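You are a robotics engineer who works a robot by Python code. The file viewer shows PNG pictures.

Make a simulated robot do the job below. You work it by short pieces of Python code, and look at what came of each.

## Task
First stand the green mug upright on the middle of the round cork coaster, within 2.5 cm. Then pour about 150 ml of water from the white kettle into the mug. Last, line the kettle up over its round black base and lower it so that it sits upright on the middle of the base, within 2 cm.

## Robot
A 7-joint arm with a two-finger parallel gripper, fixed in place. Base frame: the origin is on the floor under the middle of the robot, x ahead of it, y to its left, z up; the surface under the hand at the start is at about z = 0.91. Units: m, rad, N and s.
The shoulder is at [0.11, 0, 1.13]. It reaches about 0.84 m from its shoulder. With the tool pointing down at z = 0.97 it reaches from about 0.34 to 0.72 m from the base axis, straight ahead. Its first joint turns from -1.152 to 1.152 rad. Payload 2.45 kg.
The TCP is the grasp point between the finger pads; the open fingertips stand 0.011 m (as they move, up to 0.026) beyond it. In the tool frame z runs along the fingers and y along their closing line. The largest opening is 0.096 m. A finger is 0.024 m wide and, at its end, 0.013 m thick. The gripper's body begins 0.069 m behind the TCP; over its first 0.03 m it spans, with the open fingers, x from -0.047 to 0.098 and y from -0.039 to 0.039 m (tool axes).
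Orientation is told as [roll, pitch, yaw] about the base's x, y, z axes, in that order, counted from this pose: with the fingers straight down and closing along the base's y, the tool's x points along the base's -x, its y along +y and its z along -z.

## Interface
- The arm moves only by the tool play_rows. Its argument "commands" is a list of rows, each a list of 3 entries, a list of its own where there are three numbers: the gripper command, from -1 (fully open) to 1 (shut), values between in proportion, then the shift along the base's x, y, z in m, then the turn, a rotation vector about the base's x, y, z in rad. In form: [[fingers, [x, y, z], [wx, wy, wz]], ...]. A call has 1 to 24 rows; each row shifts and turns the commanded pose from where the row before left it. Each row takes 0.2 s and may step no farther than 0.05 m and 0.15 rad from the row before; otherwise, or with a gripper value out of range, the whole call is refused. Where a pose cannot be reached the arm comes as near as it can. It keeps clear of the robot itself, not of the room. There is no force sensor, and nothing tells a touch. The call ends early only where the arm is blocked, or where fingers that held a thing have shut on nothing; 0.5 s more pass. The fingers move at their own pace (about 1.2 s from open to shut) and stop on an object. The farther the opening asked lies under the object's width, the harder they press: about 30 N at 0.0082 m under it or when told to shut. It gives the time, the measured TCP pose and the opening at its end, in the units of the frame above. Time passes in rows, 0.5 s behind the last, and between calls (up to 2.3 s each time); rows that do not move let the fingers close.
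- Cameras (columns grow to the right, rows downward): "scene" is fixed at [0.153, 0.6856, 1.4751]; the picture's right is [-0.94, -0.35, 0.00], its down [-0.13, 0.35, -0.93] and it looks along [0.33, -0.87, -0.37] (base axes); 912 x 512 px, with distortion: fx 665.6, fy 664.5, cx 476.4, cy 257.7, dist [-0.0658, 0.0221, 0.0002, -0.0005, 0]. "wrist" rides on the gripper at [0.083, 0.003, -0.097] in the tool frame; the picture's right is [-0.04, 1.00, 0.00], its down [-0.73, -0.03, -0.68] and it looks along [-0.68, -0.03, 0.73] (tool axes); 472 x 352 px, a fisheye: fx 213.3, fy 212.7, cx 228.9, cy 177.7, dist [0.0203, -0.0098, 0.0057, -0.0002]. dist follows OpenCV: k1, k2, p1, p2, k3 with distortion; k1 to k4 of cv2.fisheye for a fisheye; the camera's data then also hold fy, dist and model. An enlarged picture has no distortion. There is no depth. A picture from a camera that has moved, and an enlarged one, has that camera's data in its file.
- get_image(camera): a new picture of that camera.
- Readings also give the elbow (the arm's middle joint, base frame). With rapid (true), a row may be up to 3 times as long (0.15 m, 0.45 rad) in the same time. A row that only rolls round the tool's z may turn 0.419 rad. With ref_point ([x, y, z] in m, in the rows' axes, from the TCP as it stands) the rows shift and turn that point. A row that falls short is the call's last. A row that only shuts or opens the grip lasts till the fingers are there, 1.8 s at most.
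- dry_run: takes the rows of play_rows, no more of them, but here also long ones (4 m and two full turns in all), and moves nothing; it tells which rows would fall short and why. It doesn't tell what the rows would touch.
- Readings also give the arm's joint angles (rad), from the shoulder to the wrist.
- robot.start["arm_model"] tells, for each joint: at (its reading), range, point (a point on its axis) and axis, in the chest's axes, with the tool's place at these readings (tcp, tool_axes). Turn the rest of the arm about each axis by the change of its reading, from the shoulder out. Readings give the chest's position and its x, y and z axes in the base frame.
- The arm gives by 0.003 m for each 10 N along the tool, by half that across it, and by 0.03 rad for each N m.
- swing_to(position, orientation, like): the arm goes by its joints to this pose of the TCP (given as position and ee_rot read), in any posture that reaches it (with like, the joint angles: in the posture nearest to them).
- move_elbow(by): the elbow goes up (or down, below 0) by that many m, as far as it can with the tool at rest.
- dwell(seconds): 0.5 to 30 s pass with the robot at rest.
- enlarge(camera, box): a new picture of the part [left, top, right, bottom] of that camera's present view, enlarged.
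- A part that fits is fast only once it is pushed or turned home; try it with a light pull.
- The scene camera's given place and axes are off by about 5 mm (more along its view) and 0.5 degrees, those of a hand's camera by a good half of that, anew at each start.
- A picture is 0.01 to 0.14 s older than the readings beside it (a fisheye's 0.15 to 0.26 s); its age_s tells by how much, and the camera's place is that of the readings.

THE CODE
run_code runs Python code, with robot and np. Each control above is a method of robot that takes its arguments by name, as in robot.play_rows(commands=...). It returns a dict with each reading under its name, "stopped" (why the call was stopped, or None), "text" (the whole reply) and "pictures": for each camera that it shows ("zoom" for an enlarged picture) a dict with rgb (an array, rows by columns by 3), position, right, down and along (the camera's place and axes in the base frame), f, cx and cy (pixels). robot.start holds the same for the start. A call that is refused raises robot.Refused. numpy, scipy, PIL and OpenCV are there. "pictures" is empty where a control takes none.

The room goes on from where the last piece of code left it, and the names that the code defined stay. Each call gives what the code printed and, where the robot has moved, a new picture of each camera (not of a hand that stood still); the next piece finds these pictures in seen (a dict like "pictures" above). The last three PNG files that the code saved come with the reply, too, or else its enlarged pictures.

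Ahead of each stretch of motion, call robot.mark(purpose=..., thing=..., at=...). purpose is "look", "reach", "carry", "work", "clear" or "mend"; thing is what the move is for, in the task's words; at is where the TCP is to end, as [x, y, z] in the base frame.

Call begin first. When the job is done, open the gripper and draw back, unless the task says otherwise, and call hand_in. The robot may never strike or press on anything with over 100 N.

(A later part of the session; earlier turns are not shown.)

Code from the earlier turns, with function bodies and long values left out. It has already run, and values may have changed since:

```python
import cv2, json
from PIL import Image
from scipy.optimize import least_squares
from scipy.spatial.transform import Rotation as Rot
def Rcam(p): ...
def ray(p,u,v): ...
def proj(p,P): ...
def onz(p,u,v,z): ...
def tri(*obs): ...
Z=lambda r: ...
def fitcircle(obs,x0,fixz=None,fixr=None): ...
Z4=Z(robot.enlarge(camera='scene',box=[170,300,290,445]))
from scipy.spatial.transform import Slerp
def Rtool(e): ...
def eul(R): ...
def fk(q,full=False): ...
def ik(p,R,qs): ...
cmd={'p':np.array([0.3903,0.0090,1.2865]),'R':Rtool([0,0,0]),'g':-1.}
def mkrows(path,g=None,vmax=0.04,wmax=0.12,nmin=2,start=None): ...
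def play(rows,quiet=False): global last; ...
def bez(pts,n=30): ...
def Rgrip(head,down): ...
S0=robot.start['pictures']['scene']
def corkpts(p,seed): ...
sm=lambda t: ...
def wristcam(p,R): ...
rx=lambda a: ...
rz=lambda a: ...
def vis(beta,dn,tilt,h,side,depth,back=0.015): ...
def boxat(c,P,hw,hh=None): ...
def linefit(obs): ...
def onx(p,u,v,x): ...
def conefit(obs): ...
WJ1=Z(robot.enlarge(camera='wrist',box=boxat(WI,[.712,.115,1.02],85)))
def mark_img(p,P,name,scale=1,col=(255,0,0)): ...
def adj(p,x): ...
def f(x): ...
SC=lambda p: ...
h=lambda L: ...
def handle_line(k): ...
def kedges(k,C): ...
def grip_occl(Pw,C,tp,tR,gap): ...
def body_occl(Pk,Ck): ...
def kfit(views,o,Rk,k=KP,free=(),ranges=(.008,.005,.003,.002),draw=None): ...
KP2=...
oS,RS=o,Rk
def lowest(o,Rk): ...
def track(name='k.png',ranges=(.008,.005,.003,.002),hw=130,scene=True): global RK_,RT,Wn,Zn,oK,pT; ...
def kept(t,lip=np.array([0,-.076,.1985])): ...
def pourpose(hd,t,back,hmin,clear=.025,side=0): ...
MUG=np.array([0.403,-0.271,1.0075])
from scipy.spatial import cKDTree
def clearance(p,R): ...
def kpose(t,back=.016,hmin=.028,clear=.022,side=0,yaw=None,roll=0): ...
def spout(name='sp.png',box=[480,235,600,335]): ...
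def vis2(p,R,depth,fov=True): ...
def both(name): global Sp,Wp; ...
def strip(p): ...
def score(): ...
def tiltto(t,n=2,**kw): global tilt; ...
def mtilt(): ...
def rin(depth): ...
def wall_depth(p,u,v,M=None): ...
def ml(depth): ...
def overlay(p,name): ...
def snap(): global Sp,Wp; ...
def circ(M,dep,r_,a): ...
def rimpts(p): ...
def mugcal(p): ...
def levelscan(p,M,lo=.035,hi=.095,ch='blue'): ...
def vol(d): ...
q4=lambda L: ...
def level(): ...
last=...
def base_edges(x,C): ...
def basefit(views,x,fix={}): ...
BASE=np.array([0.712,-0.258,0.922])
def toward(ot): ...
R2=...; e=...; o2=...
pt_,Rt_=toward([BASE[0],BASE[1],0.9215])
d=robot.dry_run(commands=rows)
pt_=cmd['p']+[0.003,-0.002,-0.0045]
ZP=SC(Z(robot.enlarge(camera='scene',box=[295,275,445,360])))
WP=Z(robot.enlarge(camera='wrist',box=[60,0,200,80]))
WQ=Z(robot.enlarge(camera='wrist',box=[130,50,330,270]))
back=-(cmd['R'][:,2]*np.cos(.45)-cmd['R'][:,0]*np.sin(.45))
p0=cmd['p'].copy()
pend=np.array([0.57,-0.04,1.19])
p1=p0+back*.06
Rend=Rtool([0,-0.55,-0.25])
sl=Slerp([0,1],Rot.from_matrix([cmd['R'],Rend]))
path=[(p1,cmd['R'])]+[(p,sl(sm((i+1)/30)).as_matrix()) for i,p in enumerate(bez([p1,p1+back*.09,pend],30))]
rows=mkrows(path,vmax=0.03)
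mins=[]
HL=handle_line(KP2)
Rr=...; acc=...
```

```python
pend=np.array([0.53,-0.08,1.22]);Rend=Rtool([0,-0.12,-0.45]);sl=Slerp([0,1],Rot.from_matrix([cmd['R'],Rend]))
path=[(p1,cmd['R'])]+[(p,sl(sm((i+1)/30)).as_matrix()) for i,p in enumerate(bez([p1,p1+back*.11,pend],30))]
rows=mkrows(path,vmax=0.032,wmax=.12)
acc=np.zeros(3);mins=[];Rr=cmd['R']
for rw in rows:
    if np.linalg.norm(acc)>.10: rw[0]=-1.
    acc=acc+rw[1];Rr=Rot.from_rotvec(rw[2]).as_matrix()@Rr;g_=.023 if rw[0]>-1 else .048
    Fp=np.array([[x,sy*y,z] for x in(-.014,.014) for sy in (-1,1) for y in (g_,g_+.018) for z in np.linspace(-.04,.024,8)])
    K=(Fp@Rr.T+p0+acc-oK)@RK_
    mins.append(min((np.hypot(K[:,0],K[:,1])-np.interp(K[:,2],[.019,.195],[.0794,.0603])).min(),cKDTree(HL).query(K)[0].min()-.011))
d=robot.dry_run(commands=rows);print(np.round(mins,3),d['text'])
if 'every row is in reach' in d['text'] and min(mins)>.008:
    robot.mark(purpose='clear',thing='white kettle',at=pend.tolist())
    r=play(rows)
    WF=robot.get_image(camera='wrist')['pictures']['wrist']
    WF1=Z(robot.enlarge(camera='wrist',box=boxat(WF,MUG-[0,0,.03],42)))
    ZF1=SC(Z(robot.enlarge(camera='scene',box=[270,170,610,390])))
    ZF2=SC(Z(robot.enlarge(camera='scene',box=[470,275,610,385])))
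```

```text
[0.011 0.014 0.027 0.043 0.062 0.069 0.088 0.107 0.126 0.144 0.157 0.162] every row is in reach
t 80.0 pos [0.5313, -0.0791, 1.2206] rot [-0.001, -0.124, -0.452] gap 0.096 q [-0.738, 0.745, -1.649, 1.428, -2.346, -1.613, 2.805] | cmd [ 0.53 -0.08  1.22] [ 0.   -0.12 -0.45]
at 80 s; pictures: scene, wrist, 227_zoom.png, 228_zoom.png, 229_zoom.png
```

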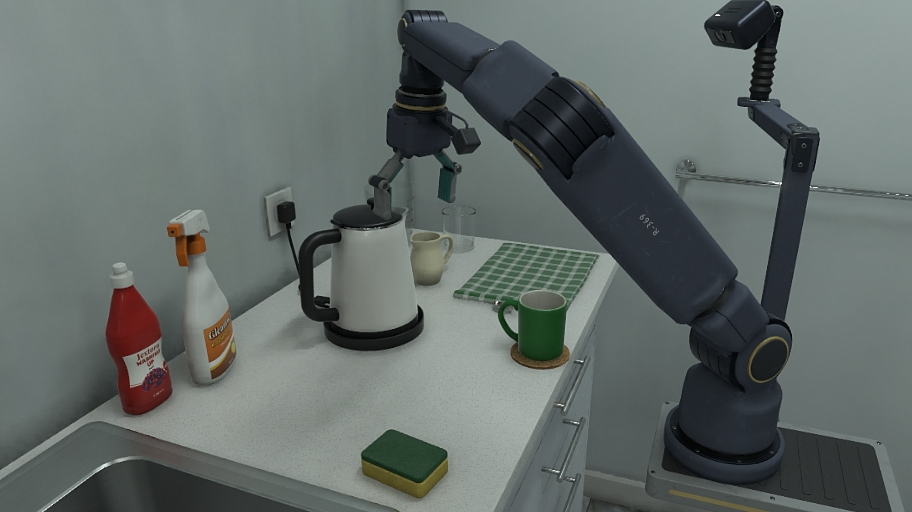

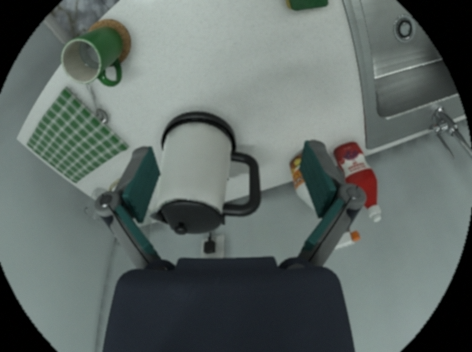

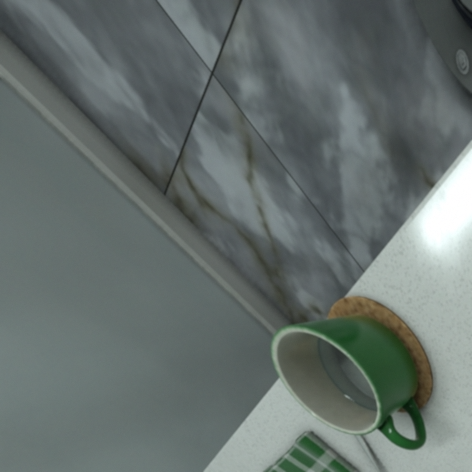

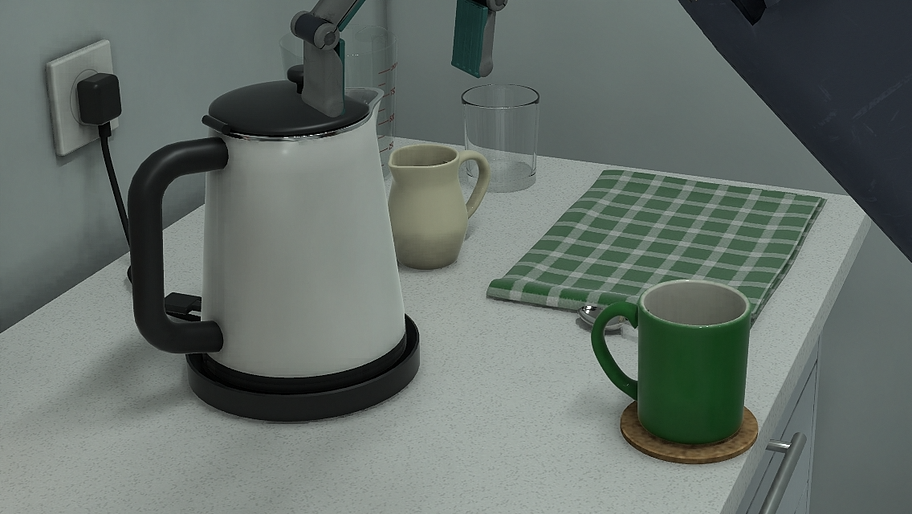

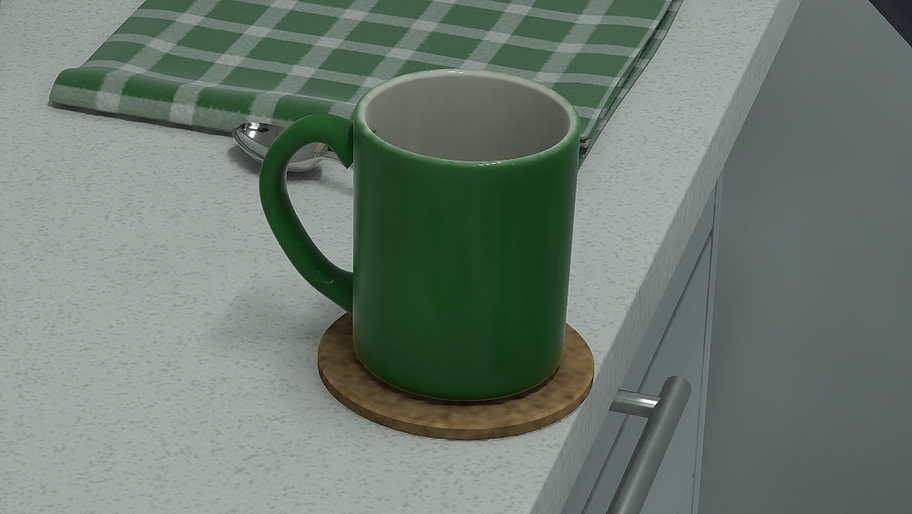

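```python
pT=np.array(last['position']);RT=Rtool(last['ee_rot'])
WF=robot.get_image(camera='wrist')['pictures']['wrist']
o3,R3,_,e=kfit([(WF,pT,RT,.096,1),(ZF1,pT,RT,.096,1)],oK,RK_,k=KP2,ranges=(.004,.002));print(o3,Rot.from_matrix(R3).as_euler('xyz',degrees=True),e)
WF2=Z(robot.enlarge(camera='wrist',box=[66,44,104,86]))
Image.fromarray(np.clip((WF2['rgb'].astype(float)-20)*1.6,0,255).astype(np.uint8)).resize((944,944),Image.BICUBIC).save('wf2.png')
sw0=tri((WJ1,271,171),(SC(Z4),313,375));print('switch tip at start',RS.T@(sw0[0]-oS),sw0[1],'expected now at px',proj(ZF1,o3+R3@RS.T@(sw0[0]-oS)))
SF=robot.get_image(camera='scene')['pictures']['scene']
d=np.abs(cv2.GaussianBlur(SF['rgb'],(3,3),0).astype(int)-cv2.GaussianBlur(S0['rgb'],(3,3),0)).max(2)
Image.fromarray(np.clip(d*4,0,255).astype(np.uint8)).save('diff.png')
print('switch in last close wrist view',proj(WQ,oK+RK_@RS.T@(sw0[0]-oS)))
```

```text
[ 0.7101 -0.2573  0.9222] [ -0.3342  -0.5743 -27.9256] (0.0003854971872654429, [127, 129])
switch tip at start [0.1026 0.072  0.0241] [0.0003, 0.0003] expected now at px [[156.3469 305.5725]]
switch in last close wrist view [[152.8956  95.987 ]]
at 80 s; pictures: wf2.png, diff.png
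```

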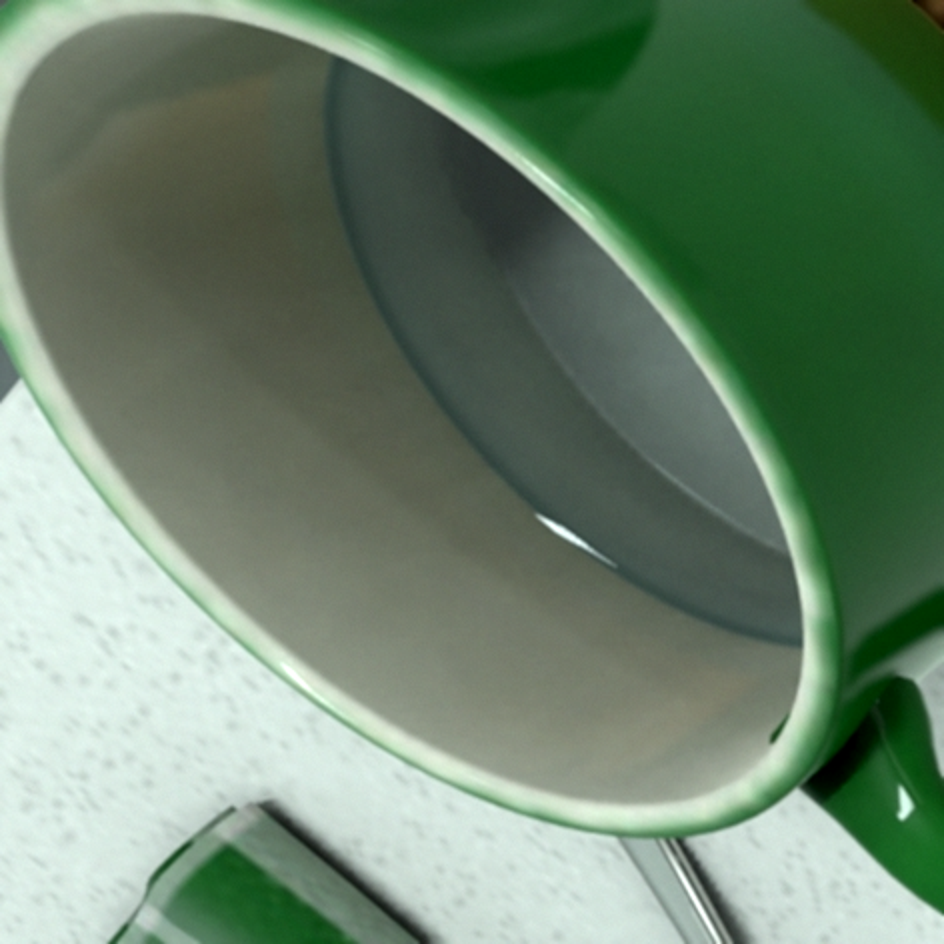

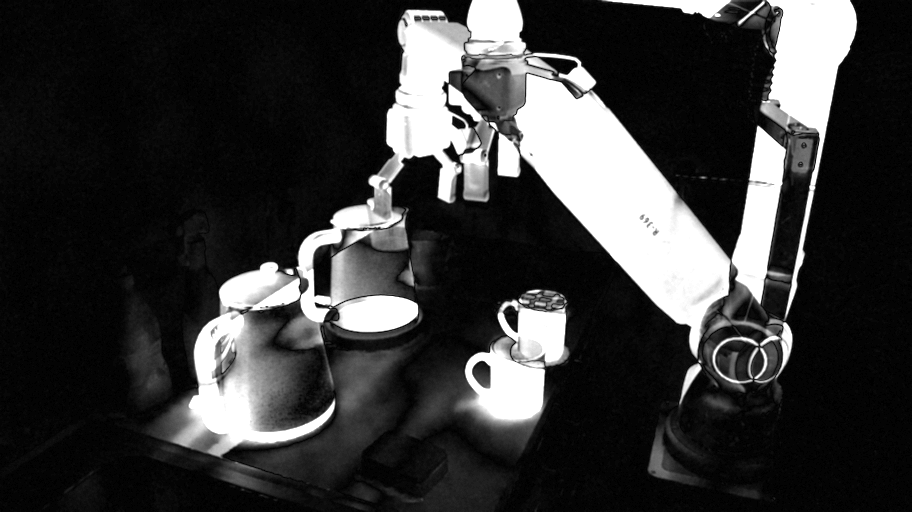

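```python
rp=h([(3,185),(40,65),(150,14),(330,52),(500,155),(650,305),(760,470),(804,640),(760,765),(650,804),(500,774),(330,683),(180,545),(60,385)])
s=least_squares(lambda x:[(np.hypot(*(onz(WF2,u,v,MUG[2]+x[2]-.001)-MUG-x)[:2])-.0362)/.0003 for u,v in rp]+list(x/.002),np.zeros(3))
dw=[wall_depth(WF2,u,v,MUG+s.x) for u,v in h([(326,130),(350,255),(420,382),(520,500),(650,590),(780,642)])]
print(s.x,np.abs(s.fun).max(),dw,vol(np.mean(dw)))
```

```text
[-0.0018 -0.0011  0.0004] 1.4161599598650858 [0.0529, 0.052, 0.0521, 0.052, 0.0537, 0.0542] 142
at 80 s; pictures: none, as the robot has not moved
```

Request:
hand_in()

```text
Handed in.
```

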